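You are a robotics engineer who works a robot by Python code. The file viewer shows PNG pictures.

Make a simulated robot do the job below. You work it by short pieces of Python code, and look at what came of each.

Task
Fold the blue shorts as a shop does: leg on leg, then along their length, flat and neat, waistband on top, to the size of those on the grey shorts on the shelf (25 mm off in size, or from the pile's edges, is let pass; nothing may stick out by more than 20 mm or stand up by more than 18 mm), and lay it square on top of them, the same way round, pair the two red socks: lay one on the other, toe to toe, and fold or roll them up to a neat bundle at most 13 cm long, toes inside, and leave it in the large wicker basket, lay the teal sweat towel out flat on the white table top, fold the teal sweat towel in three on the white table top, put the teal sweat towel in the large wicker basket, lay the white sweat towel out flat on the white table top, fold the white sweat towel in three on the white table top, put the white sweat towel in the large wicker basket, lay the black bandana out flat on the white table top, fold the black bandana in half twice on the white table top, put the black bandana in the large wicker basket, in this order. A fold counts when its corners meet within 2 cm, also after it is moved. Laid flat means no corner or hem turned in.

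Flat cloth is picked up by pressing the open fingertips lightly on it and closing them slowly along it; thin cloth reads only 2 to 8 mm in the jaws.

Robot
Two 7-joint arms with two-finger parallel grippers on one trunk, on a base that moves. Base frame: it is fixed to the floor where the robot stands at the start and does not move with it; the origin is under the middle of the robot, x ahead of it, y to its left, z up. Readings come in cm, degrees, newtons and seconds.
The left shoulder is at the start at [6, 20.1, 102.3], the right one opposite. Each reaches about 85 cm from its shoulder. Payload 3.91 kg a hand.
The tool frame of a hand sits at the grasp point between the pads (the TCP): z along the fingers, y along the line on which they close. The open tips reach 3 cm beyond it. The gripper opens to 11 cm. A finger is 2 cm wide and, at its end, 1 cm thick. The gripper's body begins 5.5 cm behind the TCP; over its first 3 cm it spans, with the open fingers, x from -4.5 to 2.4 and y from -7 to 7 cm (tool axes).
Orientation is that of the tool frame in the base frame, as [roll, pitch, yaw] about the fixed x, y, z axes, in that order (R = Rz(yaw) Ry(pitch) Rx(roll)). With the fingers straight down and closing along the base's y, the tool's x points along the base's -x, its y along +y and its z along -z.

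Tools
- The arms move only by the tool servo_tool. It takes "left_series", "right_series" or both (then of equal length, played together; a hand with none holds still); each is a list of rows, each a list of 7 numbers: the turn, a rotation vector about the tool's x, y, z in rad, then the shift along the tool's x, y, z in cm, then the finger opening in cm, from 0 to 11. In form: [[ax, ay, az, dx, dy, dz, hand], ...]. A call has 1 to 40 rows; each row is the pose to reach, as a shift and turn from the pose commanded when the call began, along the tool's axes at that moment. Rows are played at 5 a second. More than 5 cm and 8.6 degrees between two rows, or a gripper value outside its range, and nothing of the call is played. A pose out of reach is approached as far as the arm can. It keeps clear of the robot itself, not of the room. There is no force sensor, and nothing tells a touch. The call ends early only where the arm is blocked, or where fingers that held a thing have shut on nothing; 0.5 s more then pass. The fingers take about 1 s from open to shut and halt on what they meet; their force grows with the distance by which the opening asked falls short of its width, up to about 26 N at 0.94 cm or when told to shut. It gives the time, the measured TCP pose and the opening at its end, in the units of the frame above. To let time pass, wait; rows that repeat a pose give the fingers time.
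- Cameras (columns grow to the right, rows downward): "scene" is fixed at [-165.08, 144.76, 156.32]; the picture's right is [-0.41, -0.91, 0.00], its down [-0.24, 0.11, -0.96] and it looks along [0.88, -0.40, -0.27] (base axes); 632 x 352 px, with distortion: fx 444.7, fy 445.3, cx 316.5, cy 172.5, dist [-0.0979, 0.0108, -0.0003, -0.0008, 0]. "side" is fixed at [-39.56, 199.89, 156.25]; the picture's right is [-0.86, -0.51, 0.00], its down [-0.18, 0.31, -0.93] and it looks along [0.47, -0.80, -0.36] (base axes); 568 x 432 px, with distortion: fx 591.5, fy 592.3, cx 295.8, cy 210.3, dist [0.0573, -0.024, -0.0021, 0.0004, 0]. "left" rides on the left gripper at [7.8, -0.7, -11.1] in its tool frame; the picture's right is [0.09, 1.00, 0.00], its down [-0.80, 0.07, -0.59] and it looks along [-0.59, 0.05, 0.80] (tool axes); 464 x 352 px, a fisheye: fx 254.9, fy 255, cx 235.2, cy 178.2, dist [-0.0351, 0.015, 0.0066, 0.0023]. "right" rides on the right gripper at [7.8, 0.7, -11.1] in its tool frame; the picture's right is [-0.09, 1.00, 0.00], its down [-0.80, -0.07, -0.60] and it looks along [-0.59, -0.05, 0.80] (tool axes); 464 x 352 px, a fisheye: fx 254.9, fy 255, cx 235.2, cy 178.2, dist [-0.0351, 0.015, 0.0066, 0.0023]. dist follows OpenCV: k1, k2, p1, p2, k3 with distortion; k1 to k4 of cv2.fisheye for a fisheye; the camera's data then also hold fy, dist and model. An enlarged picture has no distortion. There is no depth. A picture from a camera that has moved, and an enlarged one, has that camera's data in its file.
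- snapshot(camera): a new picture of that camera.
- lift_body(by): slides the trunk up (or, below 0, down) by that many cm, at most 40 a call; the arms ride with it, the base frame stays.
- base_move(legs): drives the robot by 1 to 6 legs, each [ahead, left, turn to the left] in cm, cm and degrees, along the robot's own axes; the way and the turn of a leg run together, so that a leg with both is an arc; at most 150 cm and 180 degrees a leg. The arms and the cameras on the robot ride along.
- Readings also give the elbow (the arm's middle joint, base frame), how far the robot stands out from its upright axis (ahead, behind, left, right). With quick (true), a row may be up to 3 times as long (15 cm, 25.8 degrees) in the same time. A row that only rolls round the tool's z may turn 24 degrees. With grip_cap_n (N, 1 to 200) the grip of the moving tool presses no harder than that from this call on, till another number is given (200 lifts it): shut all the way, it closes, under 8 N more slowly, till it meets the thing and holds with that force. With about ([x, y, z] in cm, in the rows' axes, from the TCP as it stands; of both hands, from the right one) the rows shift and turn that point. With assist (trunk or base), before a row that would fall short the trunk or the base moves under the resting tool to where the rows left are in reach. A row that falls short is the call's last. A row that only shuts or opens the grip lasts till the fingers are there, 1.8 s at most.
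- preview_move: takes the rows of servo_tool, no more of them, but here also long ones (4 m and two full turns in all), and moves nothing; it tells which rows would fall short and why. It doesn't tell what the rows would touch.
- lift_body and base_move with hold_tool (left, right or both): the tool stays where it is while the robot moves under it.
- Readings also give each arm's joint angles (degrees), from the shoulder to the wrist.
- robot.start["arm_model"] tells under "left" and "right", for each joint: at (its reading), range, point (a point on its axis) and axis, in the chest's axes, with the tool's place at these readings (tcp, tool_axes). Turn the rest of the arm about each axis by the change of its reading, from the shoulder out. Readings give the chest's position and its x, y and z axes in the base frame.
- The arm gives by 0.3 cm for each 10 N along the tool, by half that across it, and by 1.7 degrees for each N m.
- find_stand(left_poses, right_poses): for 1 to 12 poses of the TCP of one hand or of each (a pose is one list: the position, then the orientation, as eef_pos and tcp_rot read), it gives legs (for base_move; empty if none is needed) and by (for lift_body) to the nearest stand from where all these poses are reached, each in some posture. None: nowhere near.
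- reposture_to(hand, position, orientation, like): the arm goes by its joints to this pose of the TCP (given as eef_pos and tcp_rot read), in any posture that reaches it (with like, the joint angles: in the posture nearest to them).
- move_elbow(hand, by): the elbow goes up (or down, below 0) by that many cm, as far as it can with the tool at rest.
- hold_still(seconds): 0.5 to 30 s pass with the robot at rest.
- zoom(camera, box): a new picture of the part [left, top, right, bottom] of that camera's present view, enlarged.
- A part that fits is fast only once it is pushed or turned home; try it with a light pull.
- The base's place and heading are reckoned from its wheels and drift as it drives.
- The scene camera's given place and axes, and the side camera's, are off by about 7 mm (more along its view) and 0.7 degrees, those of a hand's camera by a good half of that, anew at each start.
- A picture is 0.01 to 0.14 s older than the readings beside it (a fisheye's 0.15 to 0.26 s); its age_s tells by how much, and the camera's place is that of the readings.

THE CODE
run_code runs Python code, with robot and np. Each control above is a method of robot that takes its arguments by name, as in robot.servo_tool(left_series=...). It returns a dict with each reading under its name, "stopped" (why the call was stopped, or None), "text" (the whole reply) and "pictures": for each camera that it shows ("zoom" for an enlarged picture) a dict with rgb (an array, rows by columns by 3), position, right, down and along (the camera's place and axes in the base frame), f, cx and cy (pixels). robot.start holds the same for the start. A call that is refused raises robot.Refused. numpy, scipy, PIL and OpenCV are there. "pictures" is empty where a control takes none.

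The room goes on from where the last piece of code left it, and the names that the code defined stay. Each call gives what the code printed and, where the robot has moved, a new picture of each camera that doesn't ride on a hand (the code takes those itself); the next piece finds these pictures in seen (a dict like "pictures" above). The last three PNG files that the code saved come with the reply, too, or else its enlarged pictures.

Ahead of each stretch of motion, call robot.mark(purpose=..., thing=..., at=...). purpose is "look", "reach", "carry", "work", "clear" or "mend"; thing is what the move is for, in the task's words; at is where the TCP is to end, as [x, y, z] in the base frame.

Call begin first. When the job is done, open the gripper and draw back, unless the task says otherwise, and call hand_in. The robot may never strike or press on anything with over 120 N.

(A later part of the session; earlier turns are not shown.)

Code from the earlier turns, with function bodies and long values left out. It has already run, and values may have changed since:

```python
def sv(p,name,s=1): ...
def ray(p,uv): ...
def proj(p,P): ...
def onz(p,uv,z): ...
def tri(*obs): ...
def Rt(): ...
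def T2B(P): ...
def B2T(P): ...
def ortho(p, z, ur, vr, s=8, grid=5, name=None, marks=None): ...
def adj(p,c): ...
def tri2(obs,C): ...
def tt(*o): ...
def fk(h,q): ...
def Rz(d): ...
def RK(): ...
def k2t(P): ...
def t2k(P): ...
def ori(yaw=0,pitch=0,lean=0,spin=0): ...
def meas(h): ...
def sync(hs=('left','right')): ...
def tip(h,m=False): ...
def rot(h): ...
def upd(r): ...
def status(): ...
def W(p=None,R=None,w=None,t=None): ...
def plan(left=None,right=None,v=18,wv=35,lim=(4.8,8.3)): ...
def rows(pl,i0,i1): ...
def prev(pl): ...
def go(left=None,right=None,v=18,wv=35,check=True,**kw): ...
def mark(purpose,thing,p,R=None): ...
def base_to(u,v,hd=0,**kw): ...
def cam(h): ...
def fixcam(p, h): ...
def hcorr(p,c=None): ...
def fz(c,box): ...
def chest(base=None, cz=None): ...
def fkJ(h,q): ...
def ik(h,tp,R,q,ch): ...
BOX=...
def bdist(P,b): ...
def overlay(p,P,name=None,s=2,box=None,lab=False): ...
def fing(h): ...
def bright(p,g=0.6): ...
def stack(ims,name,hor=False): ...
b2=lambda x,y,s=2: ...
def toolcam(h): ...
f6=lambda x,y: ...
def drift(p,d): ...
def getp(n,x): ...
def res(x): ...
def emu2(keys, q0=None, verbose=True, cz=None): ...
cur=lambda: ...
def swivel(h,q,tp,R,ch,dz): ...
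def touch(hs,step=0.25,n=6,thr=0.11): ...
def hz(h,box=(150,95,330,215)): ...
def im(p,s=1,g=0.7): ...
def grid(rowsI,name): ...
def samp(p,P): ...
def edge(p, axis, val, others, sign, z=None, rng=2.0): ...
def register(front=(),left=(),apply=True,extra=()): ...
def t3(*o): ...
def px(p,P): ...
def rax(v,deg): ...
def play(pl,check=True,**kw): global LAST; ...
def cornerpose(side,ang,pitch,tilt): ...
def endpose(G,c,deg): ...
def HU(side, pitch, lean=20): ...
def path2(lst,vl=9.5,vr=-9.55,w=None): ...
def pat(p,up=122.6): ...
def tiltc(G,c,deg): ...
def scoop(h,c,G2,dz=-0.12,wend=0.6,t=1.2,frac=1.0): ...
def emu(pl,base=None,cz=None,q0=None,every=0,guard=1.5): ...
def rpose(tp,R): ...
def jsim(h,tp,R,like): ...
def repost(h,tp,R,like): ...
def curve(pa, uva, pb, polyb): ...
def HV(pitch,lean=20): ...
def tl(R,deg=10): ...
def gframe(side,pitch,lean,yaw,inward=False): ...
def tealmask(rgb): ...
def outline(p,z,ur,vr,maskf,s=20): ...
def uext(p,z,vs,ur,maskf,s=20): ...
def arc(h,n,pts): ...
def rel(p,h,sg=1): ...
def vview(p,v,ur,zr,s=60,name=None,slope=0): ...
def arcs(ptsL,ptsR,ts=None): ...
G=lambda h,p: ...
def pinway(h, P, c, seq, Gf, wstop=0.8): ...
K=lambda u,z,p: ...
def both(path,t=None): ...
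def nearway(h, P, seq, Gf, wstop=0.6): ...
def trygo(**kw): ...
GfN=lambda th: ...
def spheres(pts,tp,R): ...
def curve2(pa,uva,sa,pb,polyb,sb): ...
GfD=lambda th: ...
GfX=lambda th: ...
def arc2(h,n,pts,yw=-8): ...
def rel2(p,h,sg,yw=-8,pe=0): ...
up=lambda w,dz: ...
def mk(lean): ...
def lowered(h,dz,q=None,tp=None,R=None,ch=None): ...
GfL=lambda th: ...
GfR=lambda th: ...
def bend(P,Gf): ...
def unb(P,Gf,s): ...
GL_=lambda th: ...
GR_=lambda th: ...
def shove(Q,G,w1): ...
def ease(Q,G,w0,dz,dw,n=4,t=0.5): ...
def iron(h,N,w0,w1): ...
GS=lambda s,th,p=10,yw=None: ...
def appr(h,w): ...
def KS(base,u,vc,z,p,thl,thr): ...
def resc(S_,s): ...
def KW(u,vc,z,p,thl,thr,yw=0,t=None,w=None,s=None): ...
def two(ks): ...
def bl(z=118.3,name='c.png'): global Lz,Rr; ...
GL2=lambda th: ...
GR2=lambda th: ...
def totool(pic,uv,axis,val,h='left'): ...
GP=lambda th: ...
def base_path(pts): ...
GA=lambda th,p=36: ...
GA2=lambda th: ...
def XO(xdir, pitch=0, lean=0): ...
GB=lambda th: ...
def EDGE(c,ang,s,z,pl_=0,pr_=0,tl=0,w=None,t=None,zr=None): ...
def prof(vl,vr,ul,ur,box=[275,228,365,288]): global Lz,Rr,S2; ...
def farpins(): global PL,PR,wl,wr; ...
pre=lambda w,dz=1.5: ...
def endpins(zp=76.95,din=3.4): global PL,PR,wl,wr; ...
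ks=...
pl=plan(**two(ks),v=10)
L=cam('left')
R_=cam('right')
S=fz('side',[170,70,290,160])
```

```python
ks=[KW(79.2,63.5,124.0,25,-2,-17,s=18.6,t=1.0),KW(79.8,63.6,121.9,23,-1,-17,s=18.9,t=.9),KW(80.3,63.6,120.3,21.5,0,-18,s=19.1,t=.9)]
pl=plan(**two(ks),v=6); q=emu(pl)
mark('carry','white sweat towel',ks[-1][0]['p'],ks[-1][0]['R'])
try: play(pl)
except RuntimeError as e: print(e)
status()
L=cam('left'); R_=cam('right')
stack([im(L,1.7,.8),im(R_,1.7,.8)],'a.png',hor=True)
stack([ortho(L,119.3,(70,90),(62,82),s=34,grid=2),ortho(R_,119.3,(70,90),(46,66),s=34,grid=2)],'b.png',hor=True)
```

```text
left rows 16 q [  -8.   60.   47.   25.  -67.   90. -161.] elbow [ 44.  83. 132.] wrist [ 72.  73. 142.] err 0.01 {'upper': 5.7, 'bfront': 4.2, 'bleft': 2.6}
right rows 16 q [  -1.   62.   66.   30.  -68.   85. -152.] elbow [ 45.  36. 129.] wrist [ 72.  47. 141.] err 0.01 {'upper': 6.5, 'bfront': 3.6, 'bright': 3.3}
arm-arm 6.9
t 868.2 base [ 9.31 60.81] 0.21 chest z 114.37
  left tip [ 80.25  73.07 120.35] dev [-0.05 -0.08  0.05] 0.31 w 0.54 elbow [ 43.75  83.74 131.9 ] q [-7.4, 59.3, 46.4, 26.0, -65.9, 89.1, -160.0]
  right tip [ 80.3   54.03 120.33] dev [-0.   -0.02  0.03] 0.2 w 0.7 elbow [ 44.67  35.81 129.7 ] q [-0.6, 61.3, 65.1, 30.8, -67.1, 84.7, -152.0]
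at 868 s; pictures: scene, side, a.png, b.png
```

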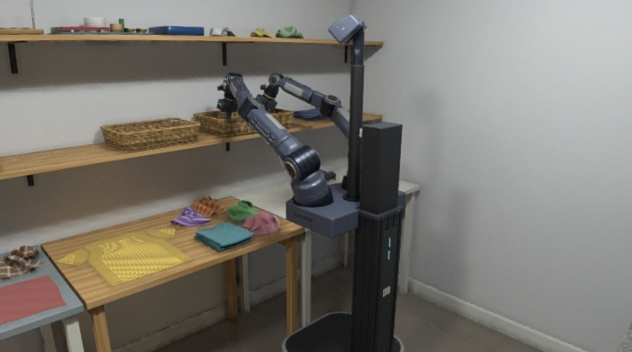

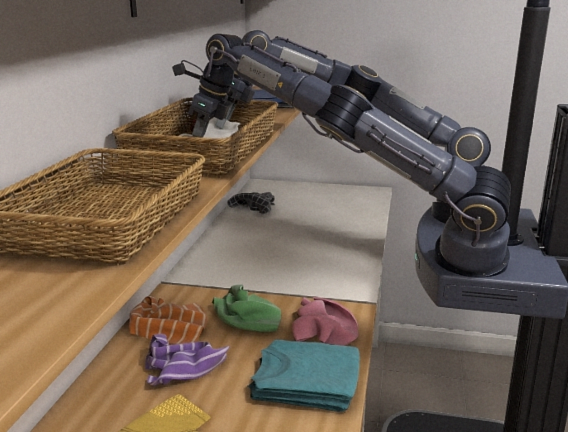

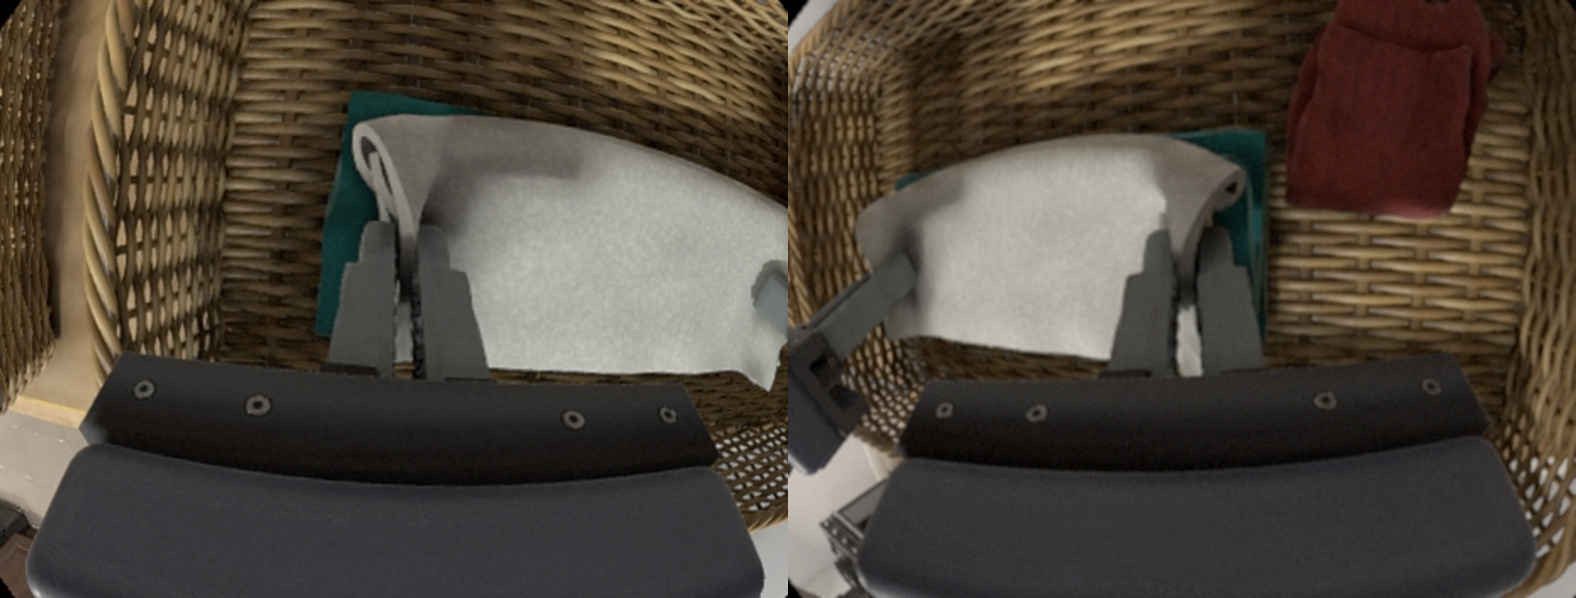

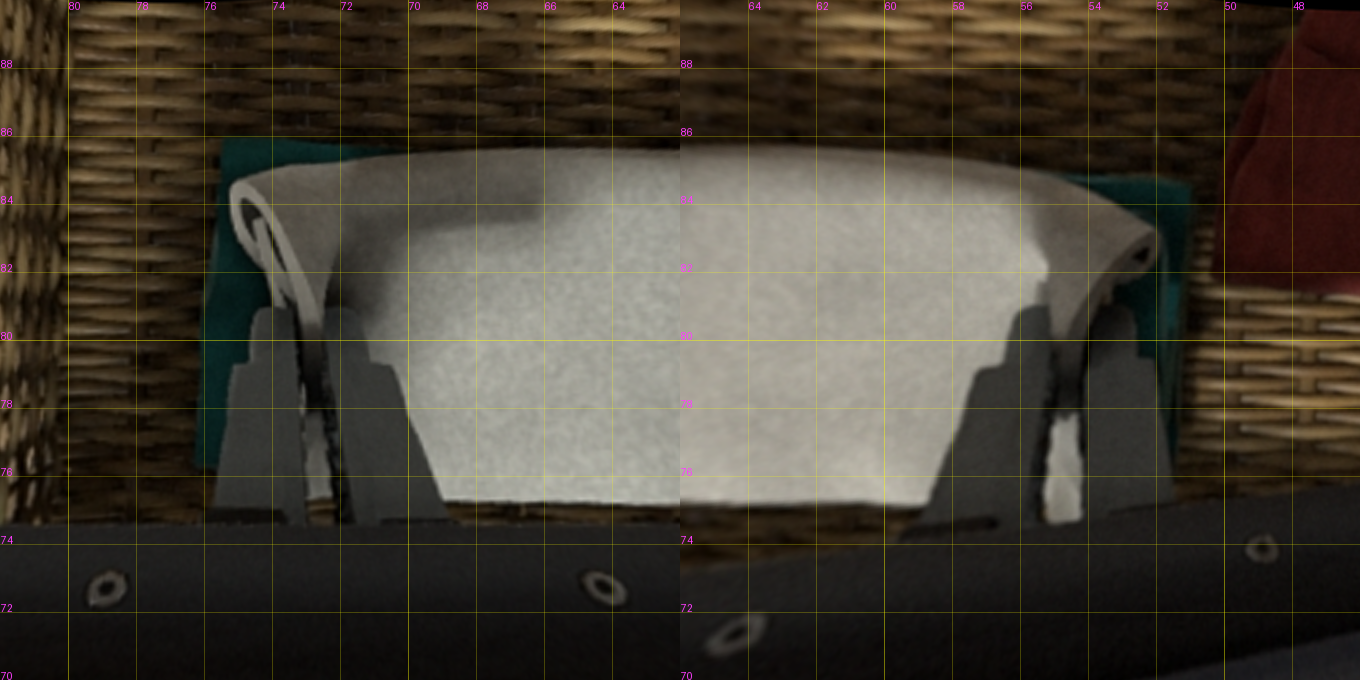

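```python
ev=np.array([0,1.,0]); PL=np.array([80.3,73.15-0.3,120.3]); PR=np.array([80.3,54.05+0.35,120.42])
wl=pinway('left',PL,ev,[(3,1.5,.6),(6,2.6,.5),(9,3.8,.6)],lambda th:GS(1,th,21.5,0),wstop=.6)
wr=pinway('right',PR,-ev,[(-13,1.5,.6),(-7,2.6,.5),(-2,3.8,.6)],lambda th:GS(-1,th,21.5,0),wstop=.6)
wl+=[W(wl[-1]['p']+[-0.5,0,1.8],GS(1,7,23,0),4.2,.7),W((78.8,73.5,125.3),GS(1,2,28,0),4.4,.9)]
wr+=[W(wr[-1]['p']+[-0.5,0,1.8],GS(-1,-3,23,0),4.2,.7),W((78.8,53.5,125.3),GS(-1,-8,28,0),4.4,.9)]
mark('clear','white sweat towel',wl[-1]['p'],wl[-1]['R'])
pl=plan(left=wl,right=wr); emu(pl)
try: play(pl)
except RuntimeError as e: print(e)
status(); bl(119.7)
```

```text
left rows 19 q [  -6.   52.   46.   35.  -67.   86. -156.] elbow [ 42.  86. 135.] wrist [ 68.  73. 146.] err 0.02 {'upper': 7.0, 'bfront': 4.2, 'bleft': 2.6}
right rows 19 q [  -5.   56.   61.   35.  -73.   86. -150.] elbow [ 43.  37. 133.] wrist [ 68.  51. 146.] err 0.03 {'upper': 7.1, 'bfront': 3.6, 'bright': 3.4}
arm-arm 6.0
t 872.6 base [ 9.31 60.81] 0.21 chest z 114.34
  left tip [ 78.76  73.47 125.32] dev [-0.04 -0.03  0.02] 0.19 w 4.46 elbow [ 41.12  85.77 135.3 ] q [-6.4, 51.2, 45.3, 35.9, -66.3, 85.6, -156.0]
  right tip [ 78.74  53.44 125.42] dev [-0.06 -0.06  0.12] 0.23 w 4.48 elbow [ 42.77  36.45 133.  ] q [-4.3, 55.6, 62.3, 35.1, -74.3, 86.8, -149.5]
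at 873 s; pictures: scene, side, b.png, c.png
```

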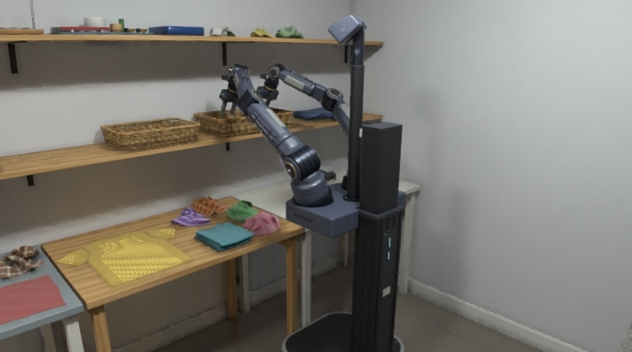

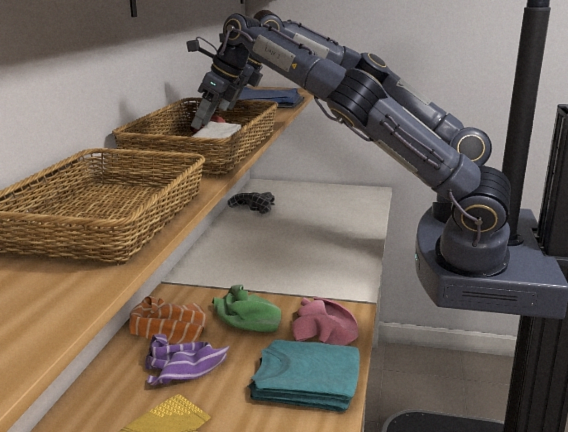

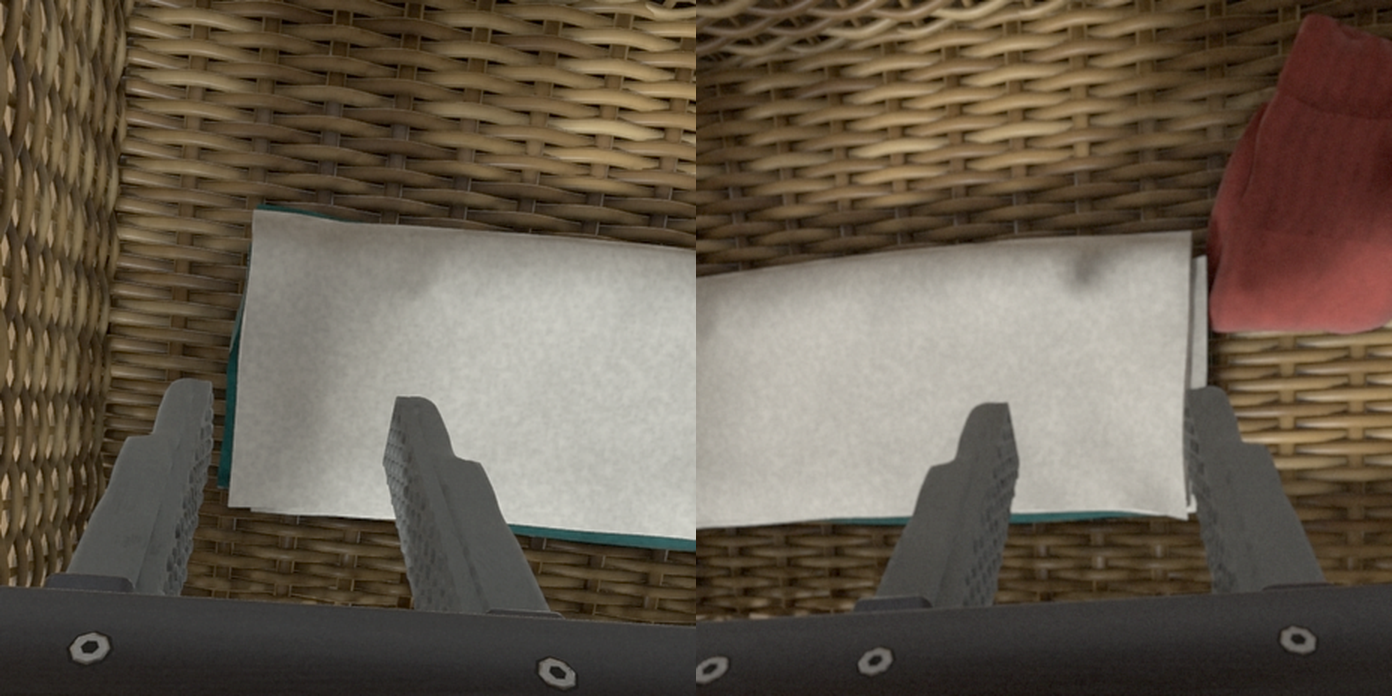

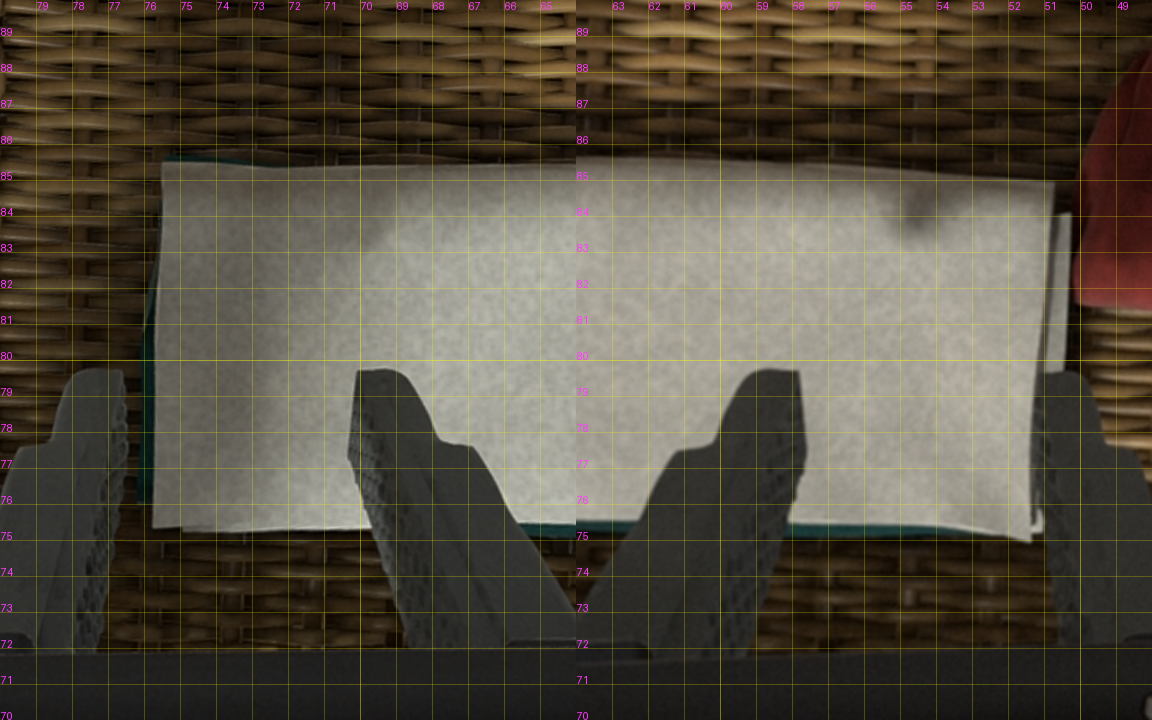

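```python
S=fz('side',[185,112,250,160]); im(S,1.8,.8).save('a.png')
Lz=hz('left',(175,90,275,190)); Rr=hz('right',(230,90,330,190)); stack([im(Lz,1.6,.7),im(Rr,1.6,.7)],'b.png',hor=True)
L=cam('left'); R_=cam('right'); 
A=hz('left',(380,100,464,240)); B=hz('right',(0,90,90,230)); stack([im(A,1.8,.7),im(B,1.8,.7)],'c.png',hor=True)
```

```text
at 873 s; pictures: a.png, b.png, c.png
```

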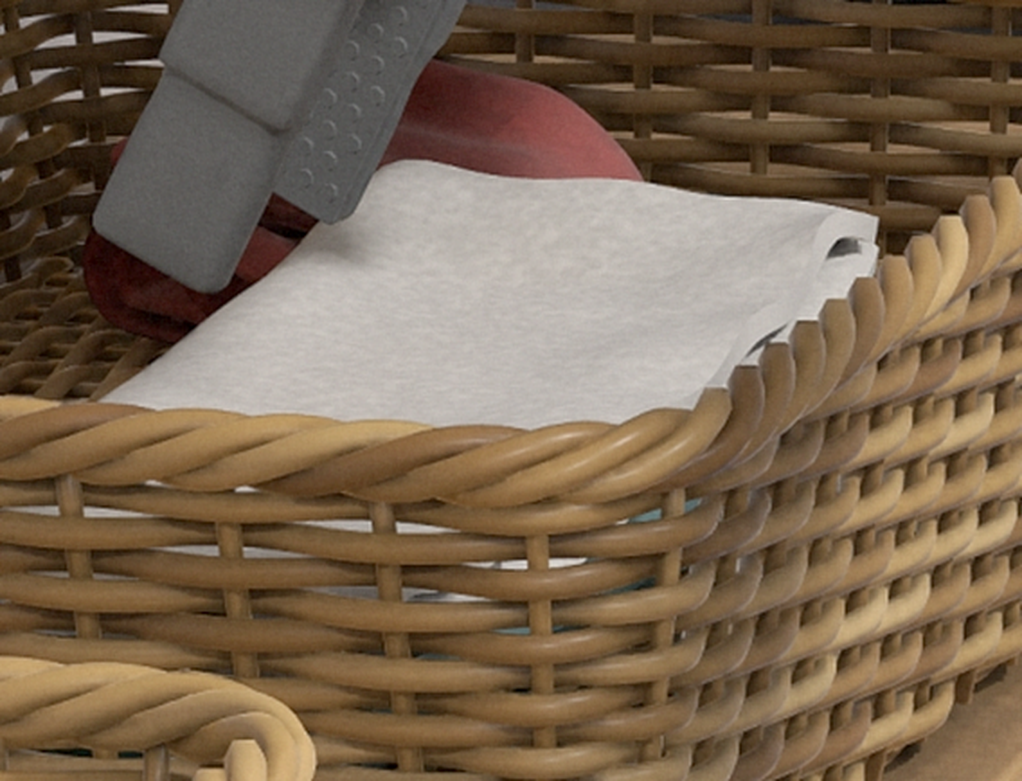

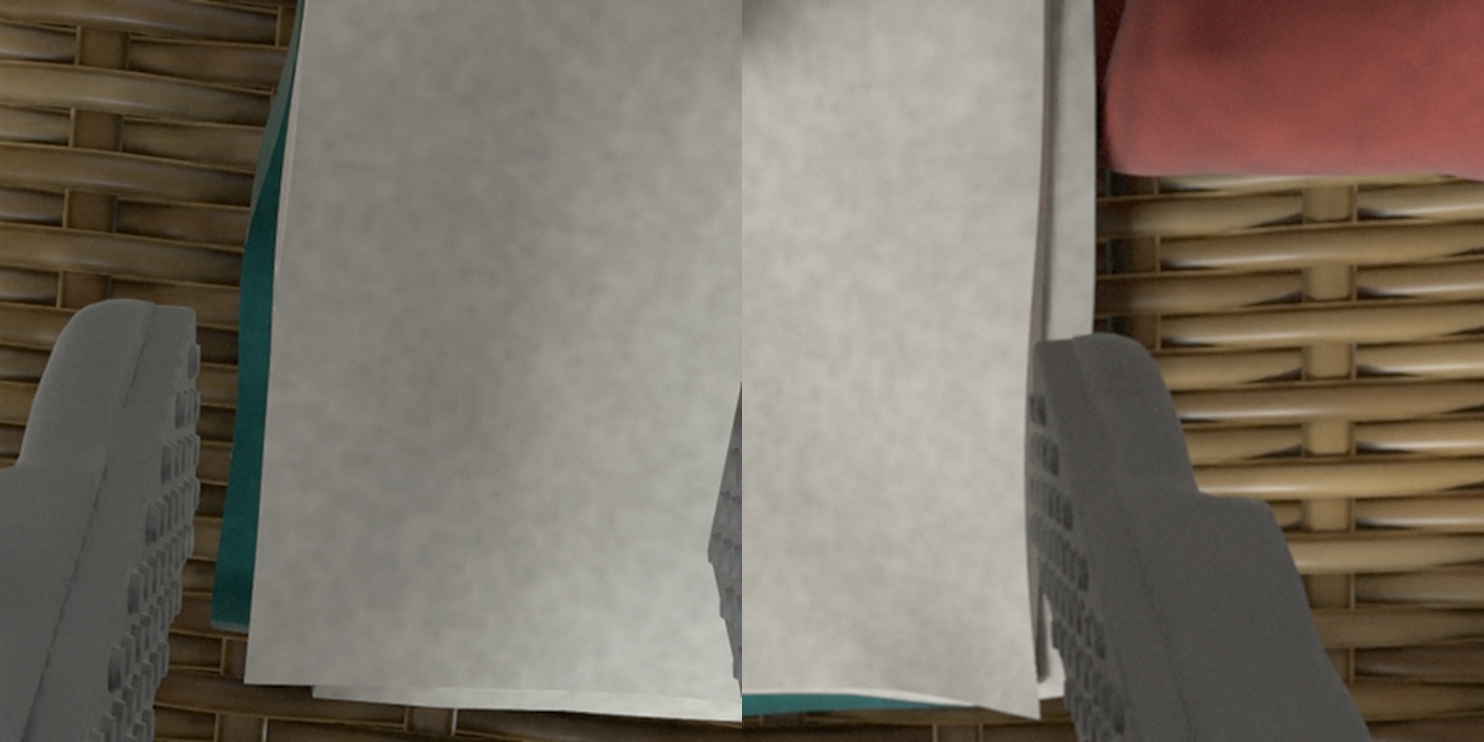

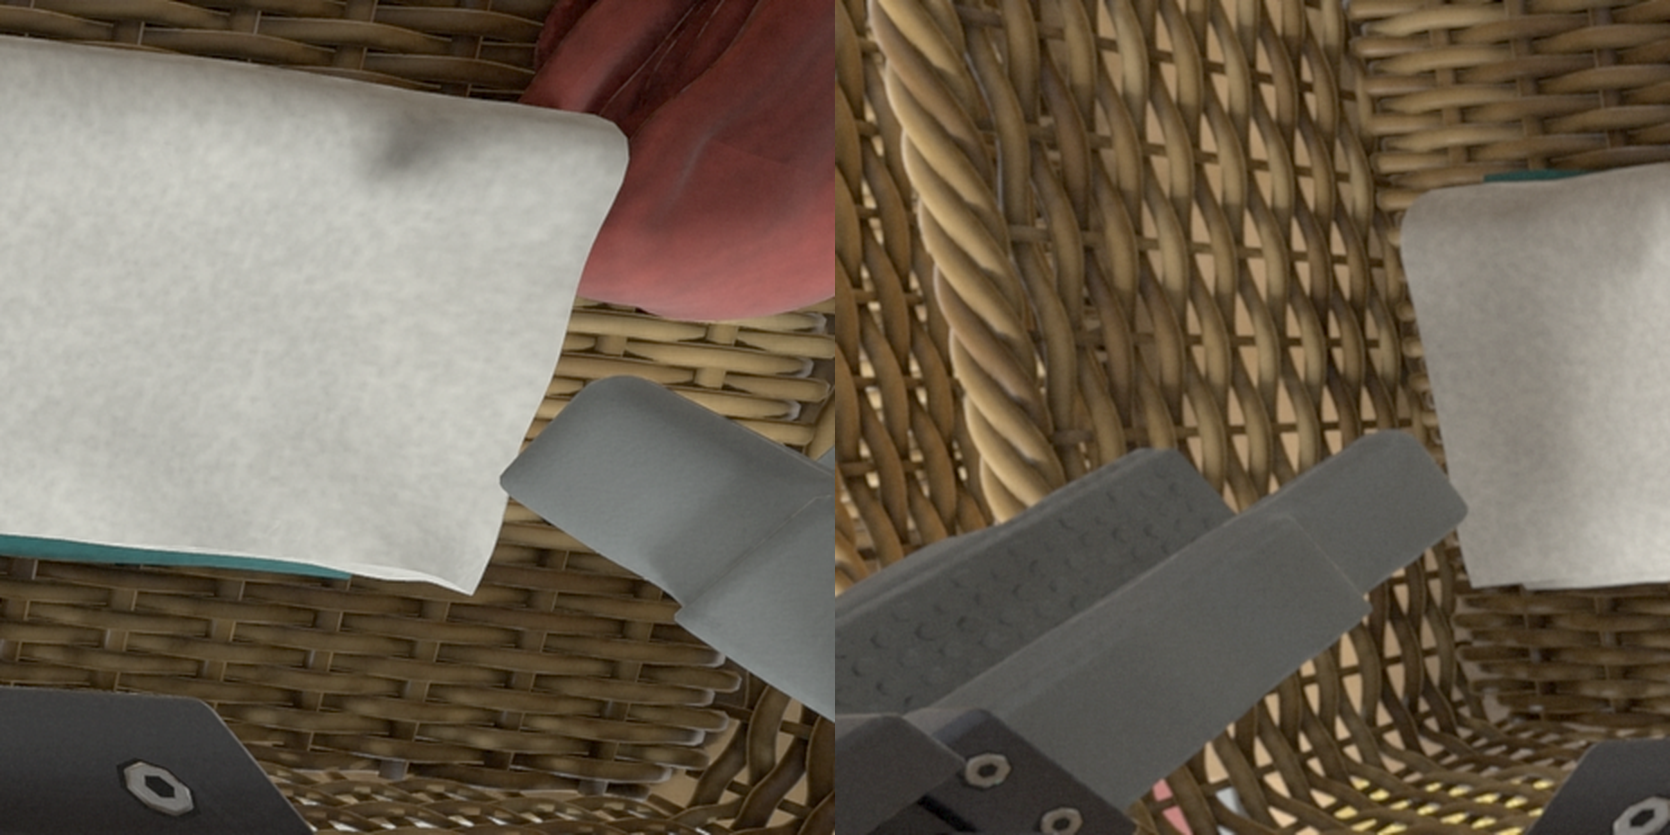

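```python
S=fz('side',[222,178,282,223]); im(S,2.2,.55).save('a.png')
ortho(S,76.3,(70,100),(-22,12),s=30,grid=2,name='b.png')
print(BOX)
```

```text
{'shelf': ([67, -37, 113], [98, 250, 115.8]), 'upper': ([67, -36, 158.5], [98, 250, 162]), 'table': ([35.8, -37, 72], [98, 250, 75.9]), 'wall': ([97.3, -99, 0], [120, 250, 250]), 'rwall': ([-99, -60, 0], [120, -37, 250]), 'bfront': ([66.8, 39, 116], [69.3, 84, 125.7]), 'bright': ([67, 38.5, 116], [96, 41, 125.7]), 'bleft': ([67, 81, 116], [96, 84, 125.7]), 'bback': ([93, 39, 116], [96, 84, 125.7])}
at 873 s; pictures: a.png, b.png
```

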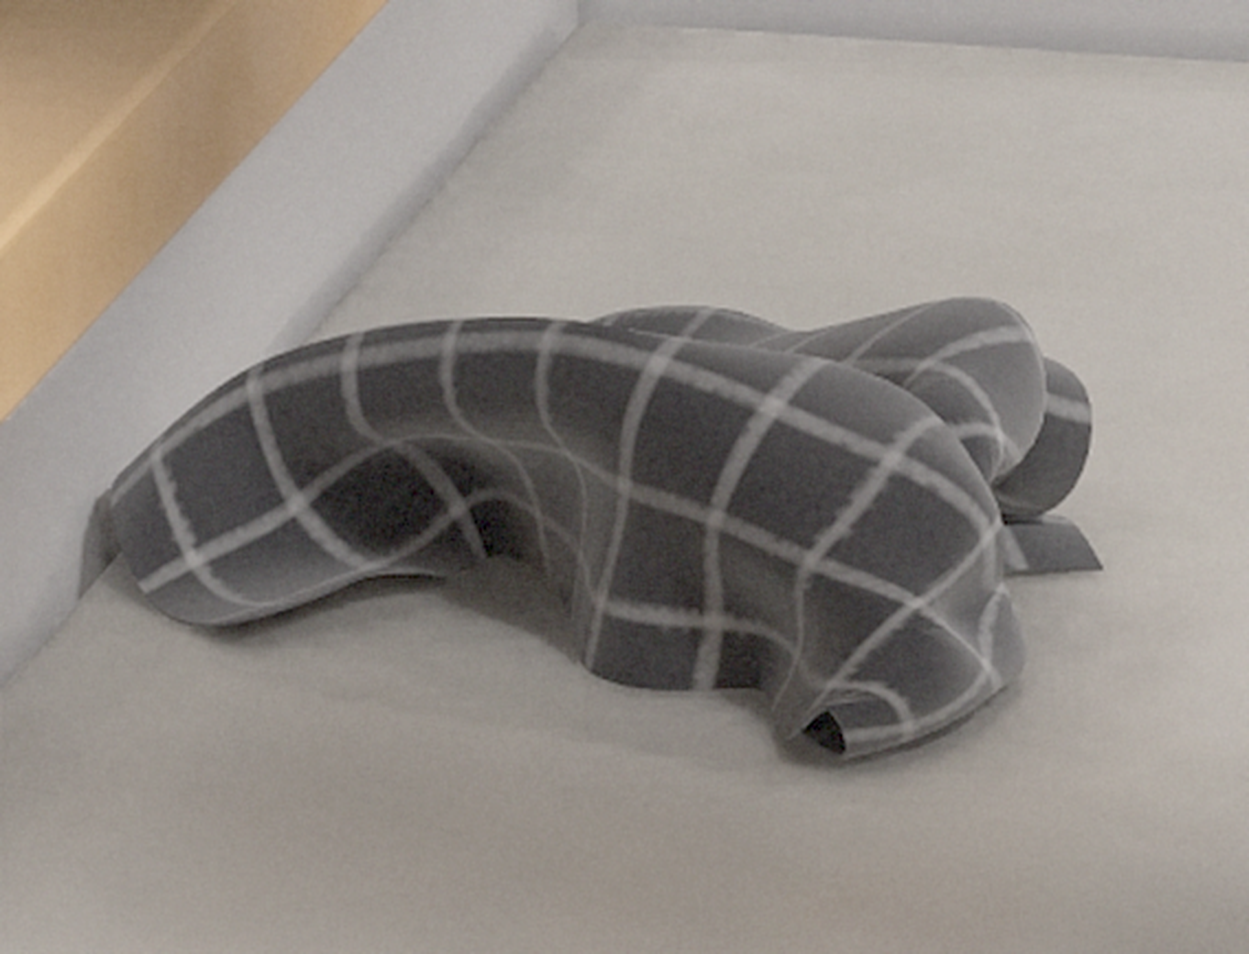

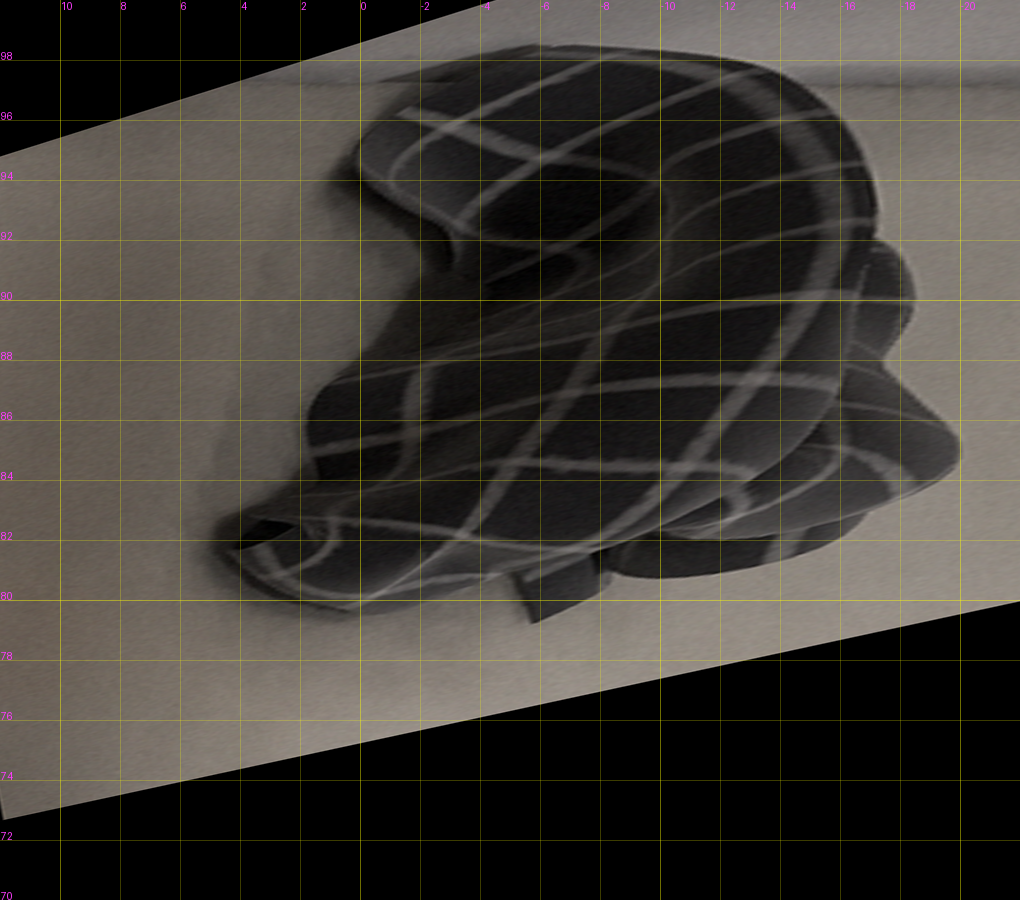

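```python
sp=21
ks=[KW(76,63.5,129.5,33,-4,-10),KW(64,63.5,131,32,-8,-10),KW(54,63,127,28,-8,-8,s=23)]
mark('clear','white sweat towel',ks[-1][0]['p'],ks[-1][0]['R'])
pl=plan(**two(ks),v=18); emu(pl); play(pl)
mark('reach','black bandana',(52,10,115),rot('right'))
base_path([(7.3,21,0)]); upd(robot.lift_body(by=-11.9)); sync(); status()
L=cam('left'); R_=cam('right')
stack([im(L,1.7,.8),im(R_,1.7,.8)],'a.png',hor=True)
stack([ortho(L,76,(28,75),(25,70),s=14,grid=5),ortho(R_,76,(28,100),(-30,25),s=10,grid=5)],'b.png',hor=True)
```

```text
left rows 10 q [  34.    2.   64.   96.  -28.   65. -145.] elbow [ 16.  93. 146.] wrist [ 43.  77. 148.] err 0.02 {'upper': 4.5, 'bfront': 7.1, 'bleft': 7.5}
right rows 10 q [  34.   21.   87.   95.  -51.   78. -124.] elbow [ 25.  24. 142.] wrist [ 43.  49. 148.] err 0.01 {'upper': 4.7, 'bfront': 6.6}
arm-arm 6.6
t 879.8 base [ 7.03 21.18] 0.01 chest z 102.44
  left tip [ 51.85  34.86 115.12] dev [0. 0. 0.] 0.0 w 4.46 elbow [ 14.09  54.09 133.8 ] q [38.2, 2.6, 69.1, 96.2, -28.6, 65.5, -144.4]
  right tip [ 51.93  11.85 115.15] dev [0. 0. 0.] 0.0 w 4.48 elbow [ 22.51 -15.85 130.  ] q [35.4, 20.1, 87.5, 95.1, -50.3, 77.6, -124.2]
at 880 s; pictures: scene, side, a.png, b.png
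```

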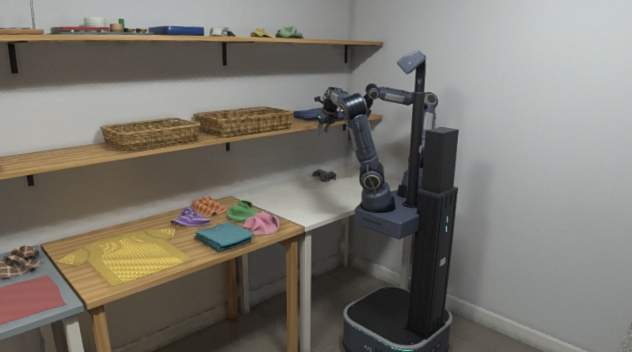

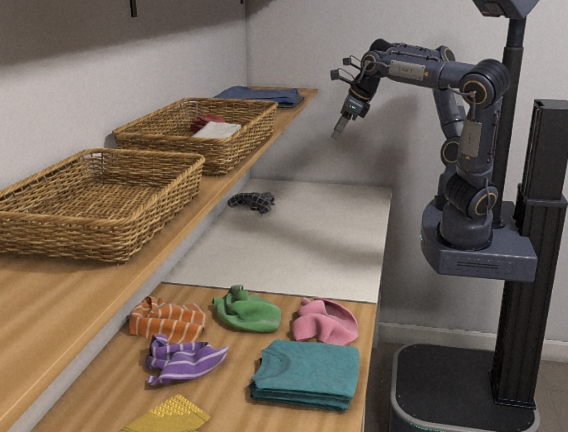

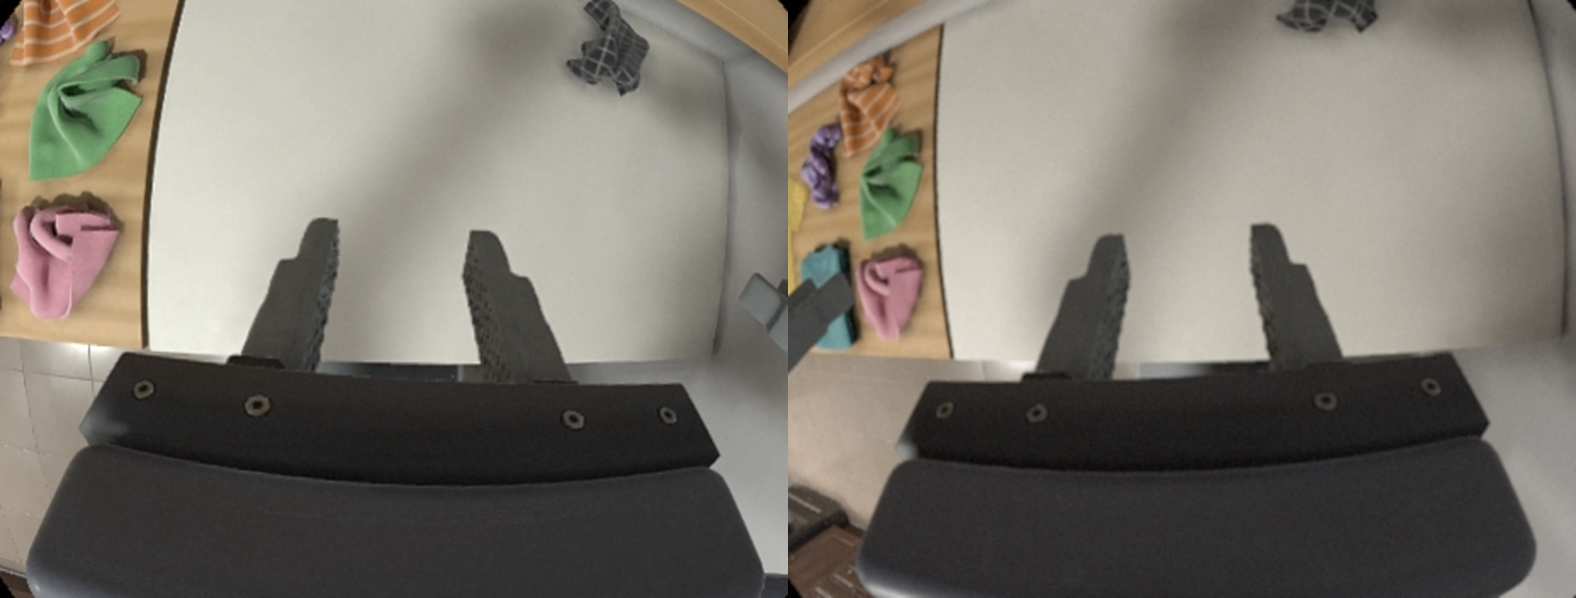

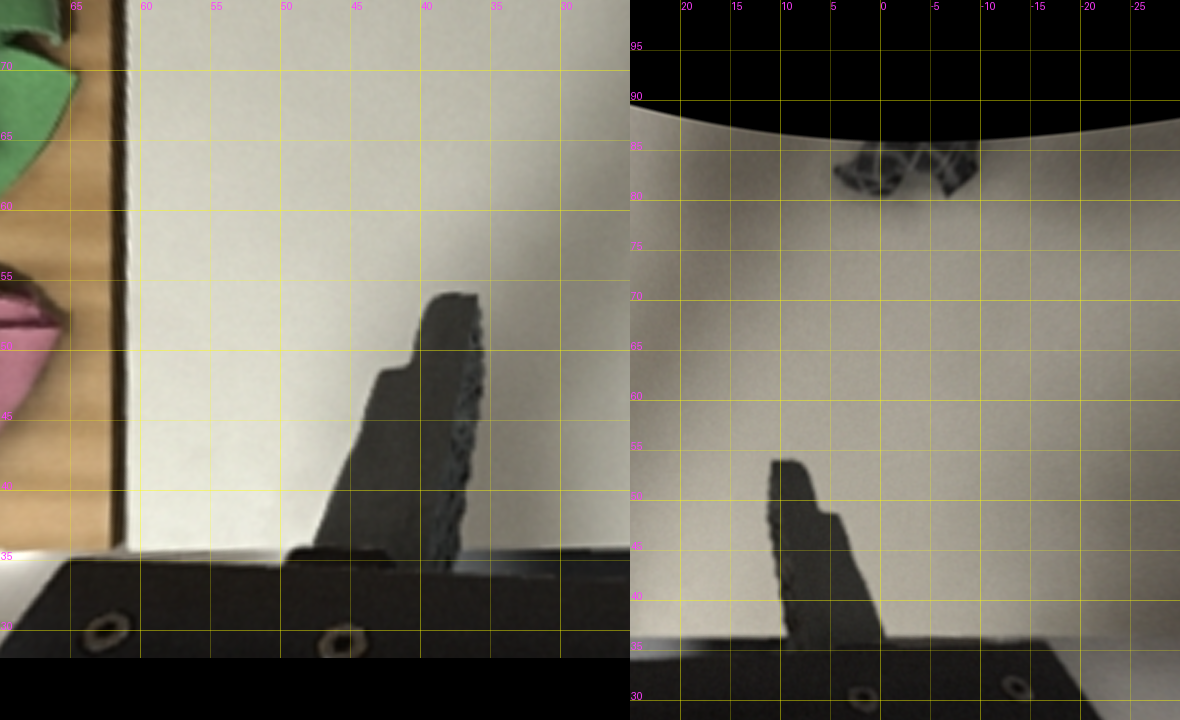

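```python
register([edge(L,0,35.9,[-30,-20,-10,0,10,20,28,32],1),edge(R_,0,36.1,[-32,-24,-8,-3,18,22,50,56],1)],[edge(L,1,60.9,[38,46,54,62,70,80],-1,rng=2.0),edge(R_,1,60.9,[38,46,54,62,70],-1,rng=2.0)]); sync(); status()
Lz=hz('left',(322,0,392,66)); im(Lz,2.0,.55).save('a.png'); ortho(Lz,76.1,(74,100),(-18,10),s=34,grid=2,name='b.png')
```

```text
delta [-0.1   0.16] -0.51 res [ 0.04 -0.02  0.06  0.18  0.12  0.31  0.35  0.49 -1.52  0.1   0.02 -0.05 -0.12 -0.24 -0.28  0.2   0.17  0.15  0.13 -0.09  0.  ]
t 879.8 base [ 7.12 21.27] -0.5 chest z 102.44
  left tip [ 52.06  34.56 115.12] dev [0. 0. 0.] 0.0 w 4.46 elbow [ 14.47  54.12 133.8 ] q [38.2, 2.6, 69.1, 96.2, -28.6, 65.5, -144.4]
  right tip [ 51.93  11.54 115.15] dev [0. 0. 0.] 0.0 w 4.48 elbow [ 22.27 -15.9  130.  ] q [35.4, 20.1, 87.5, 95.1, -50.3, 77.6, -124.2]
at 880 s; pictures: a.png, b.png
```

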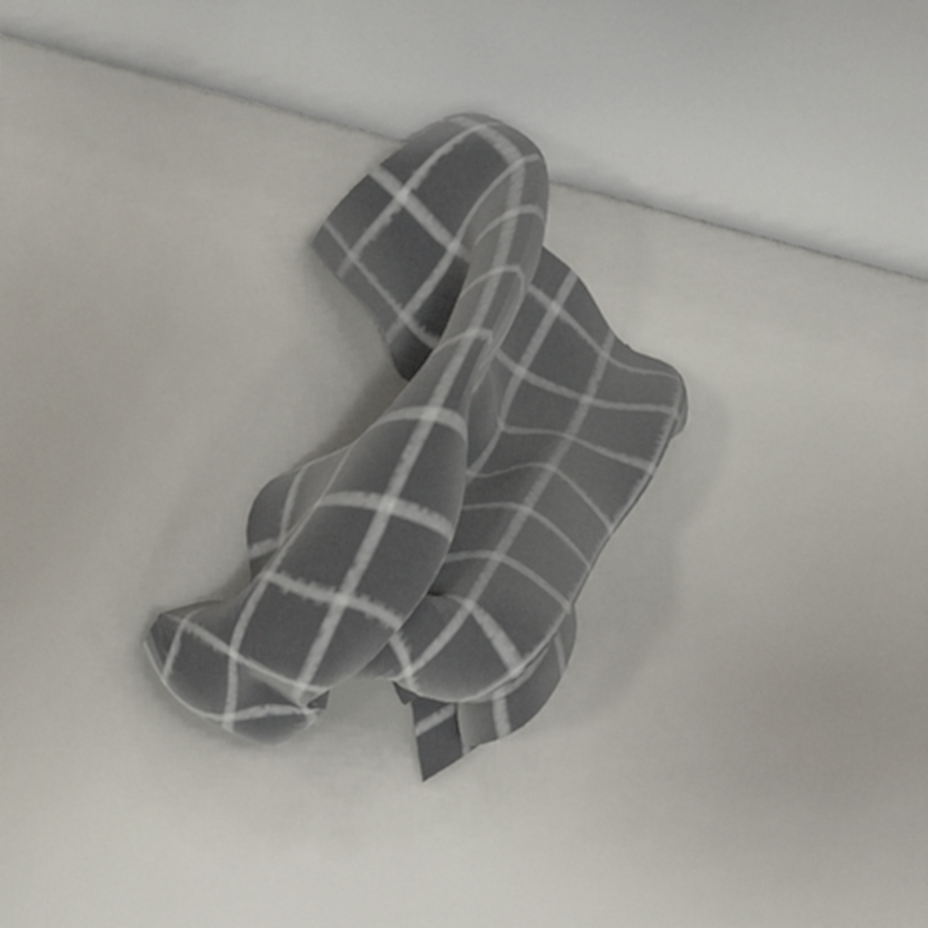

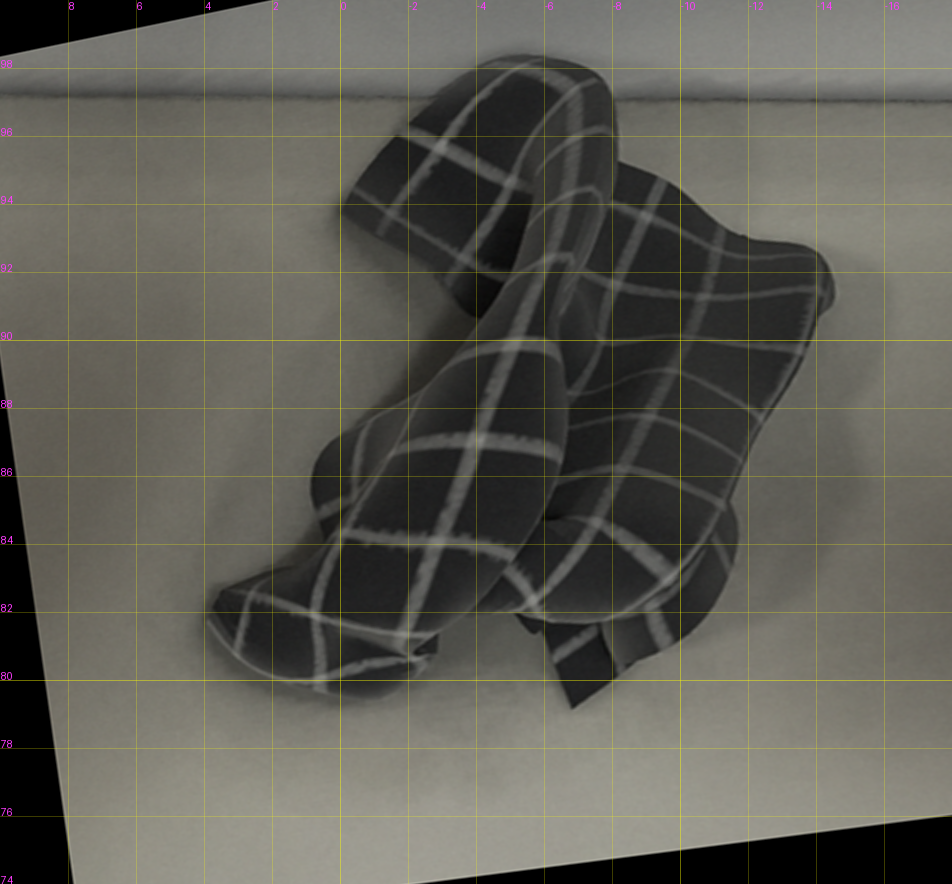

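```python
G=GS(-1,0,30,-10)
mark('reach','black bandana',(79.8,-7,76.3),G)
pl=plan(right=[W((54,6,102),GS(-1,-4,30,-4),4),W((64,-2,90),GS(-1,0,32,-8)),W((75.5,-6,82.5),G,3.5)],v=22); emu(pl,every=3); play(pl); status()
Rr=hz('right',(130,10,340,200)); im(Rr,2.2,.55).save('a.png'); ortho(Rr,76.1,(74,92),(-16,6),s=46,grid=1,name='b.png')
```

```text
0 [ 51.96  11.02 113.69] [  37.   20.   88.   98.  -51.   75. -123.] [ 22. -16. 130.] 0.0
   3 [ 53.62   6.7  103.37] [  44.   23.   81.  112.  -63.   62. -117.] [ 22. -18. 129.] 0.0
   6 [59.34  0.86 94.22] [  41.   34.   64.  112.  -83.   54. -112.] [ 27. -20. 124.] 0.0
   9 [68.21 -3.85 86.75] [  36.   50.   53.   96.  -93.   52. -117.] [ 34. -21. 117.] 0.0
   12 [75.5 -6.  82.5] [  32.   62.   50.   76.  -92.   52. -128.] [ 38. -19. 112.] 0.0
right rows 13 q [  32.   62.   50.   76.  -92.   52. -128.] elbow [ 38. -19. 112.] wrist [ 64.  -4. 103.] err 0.05 {'shelf': 4.9}
arm-arm 11.2
t 883.7 base [ 7.11 21.26] -0.5 chest z 102.36
  left tip [ 52.09  34.5  115.07] dev [ 0.03 -0.06 -0.05] 0.0 w 4.46 elbow [ 14.34  54.06 133.8 ] q [38.3, 2.4, 69.1, 96.2, -28.4, 65.5, -144.5]
  right tip [75.54 -5.93 82.45] dev [ 0.04  0.07 -0.05] 0.14 w 3.47 elbow [ 38.09 -18.99 112.2 ] q [31.6, 61.5, 49.1, 76.3, -91.5, 51.6, -127.9]
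at 884 s; pictures: scene, side, a.png, b.png
```

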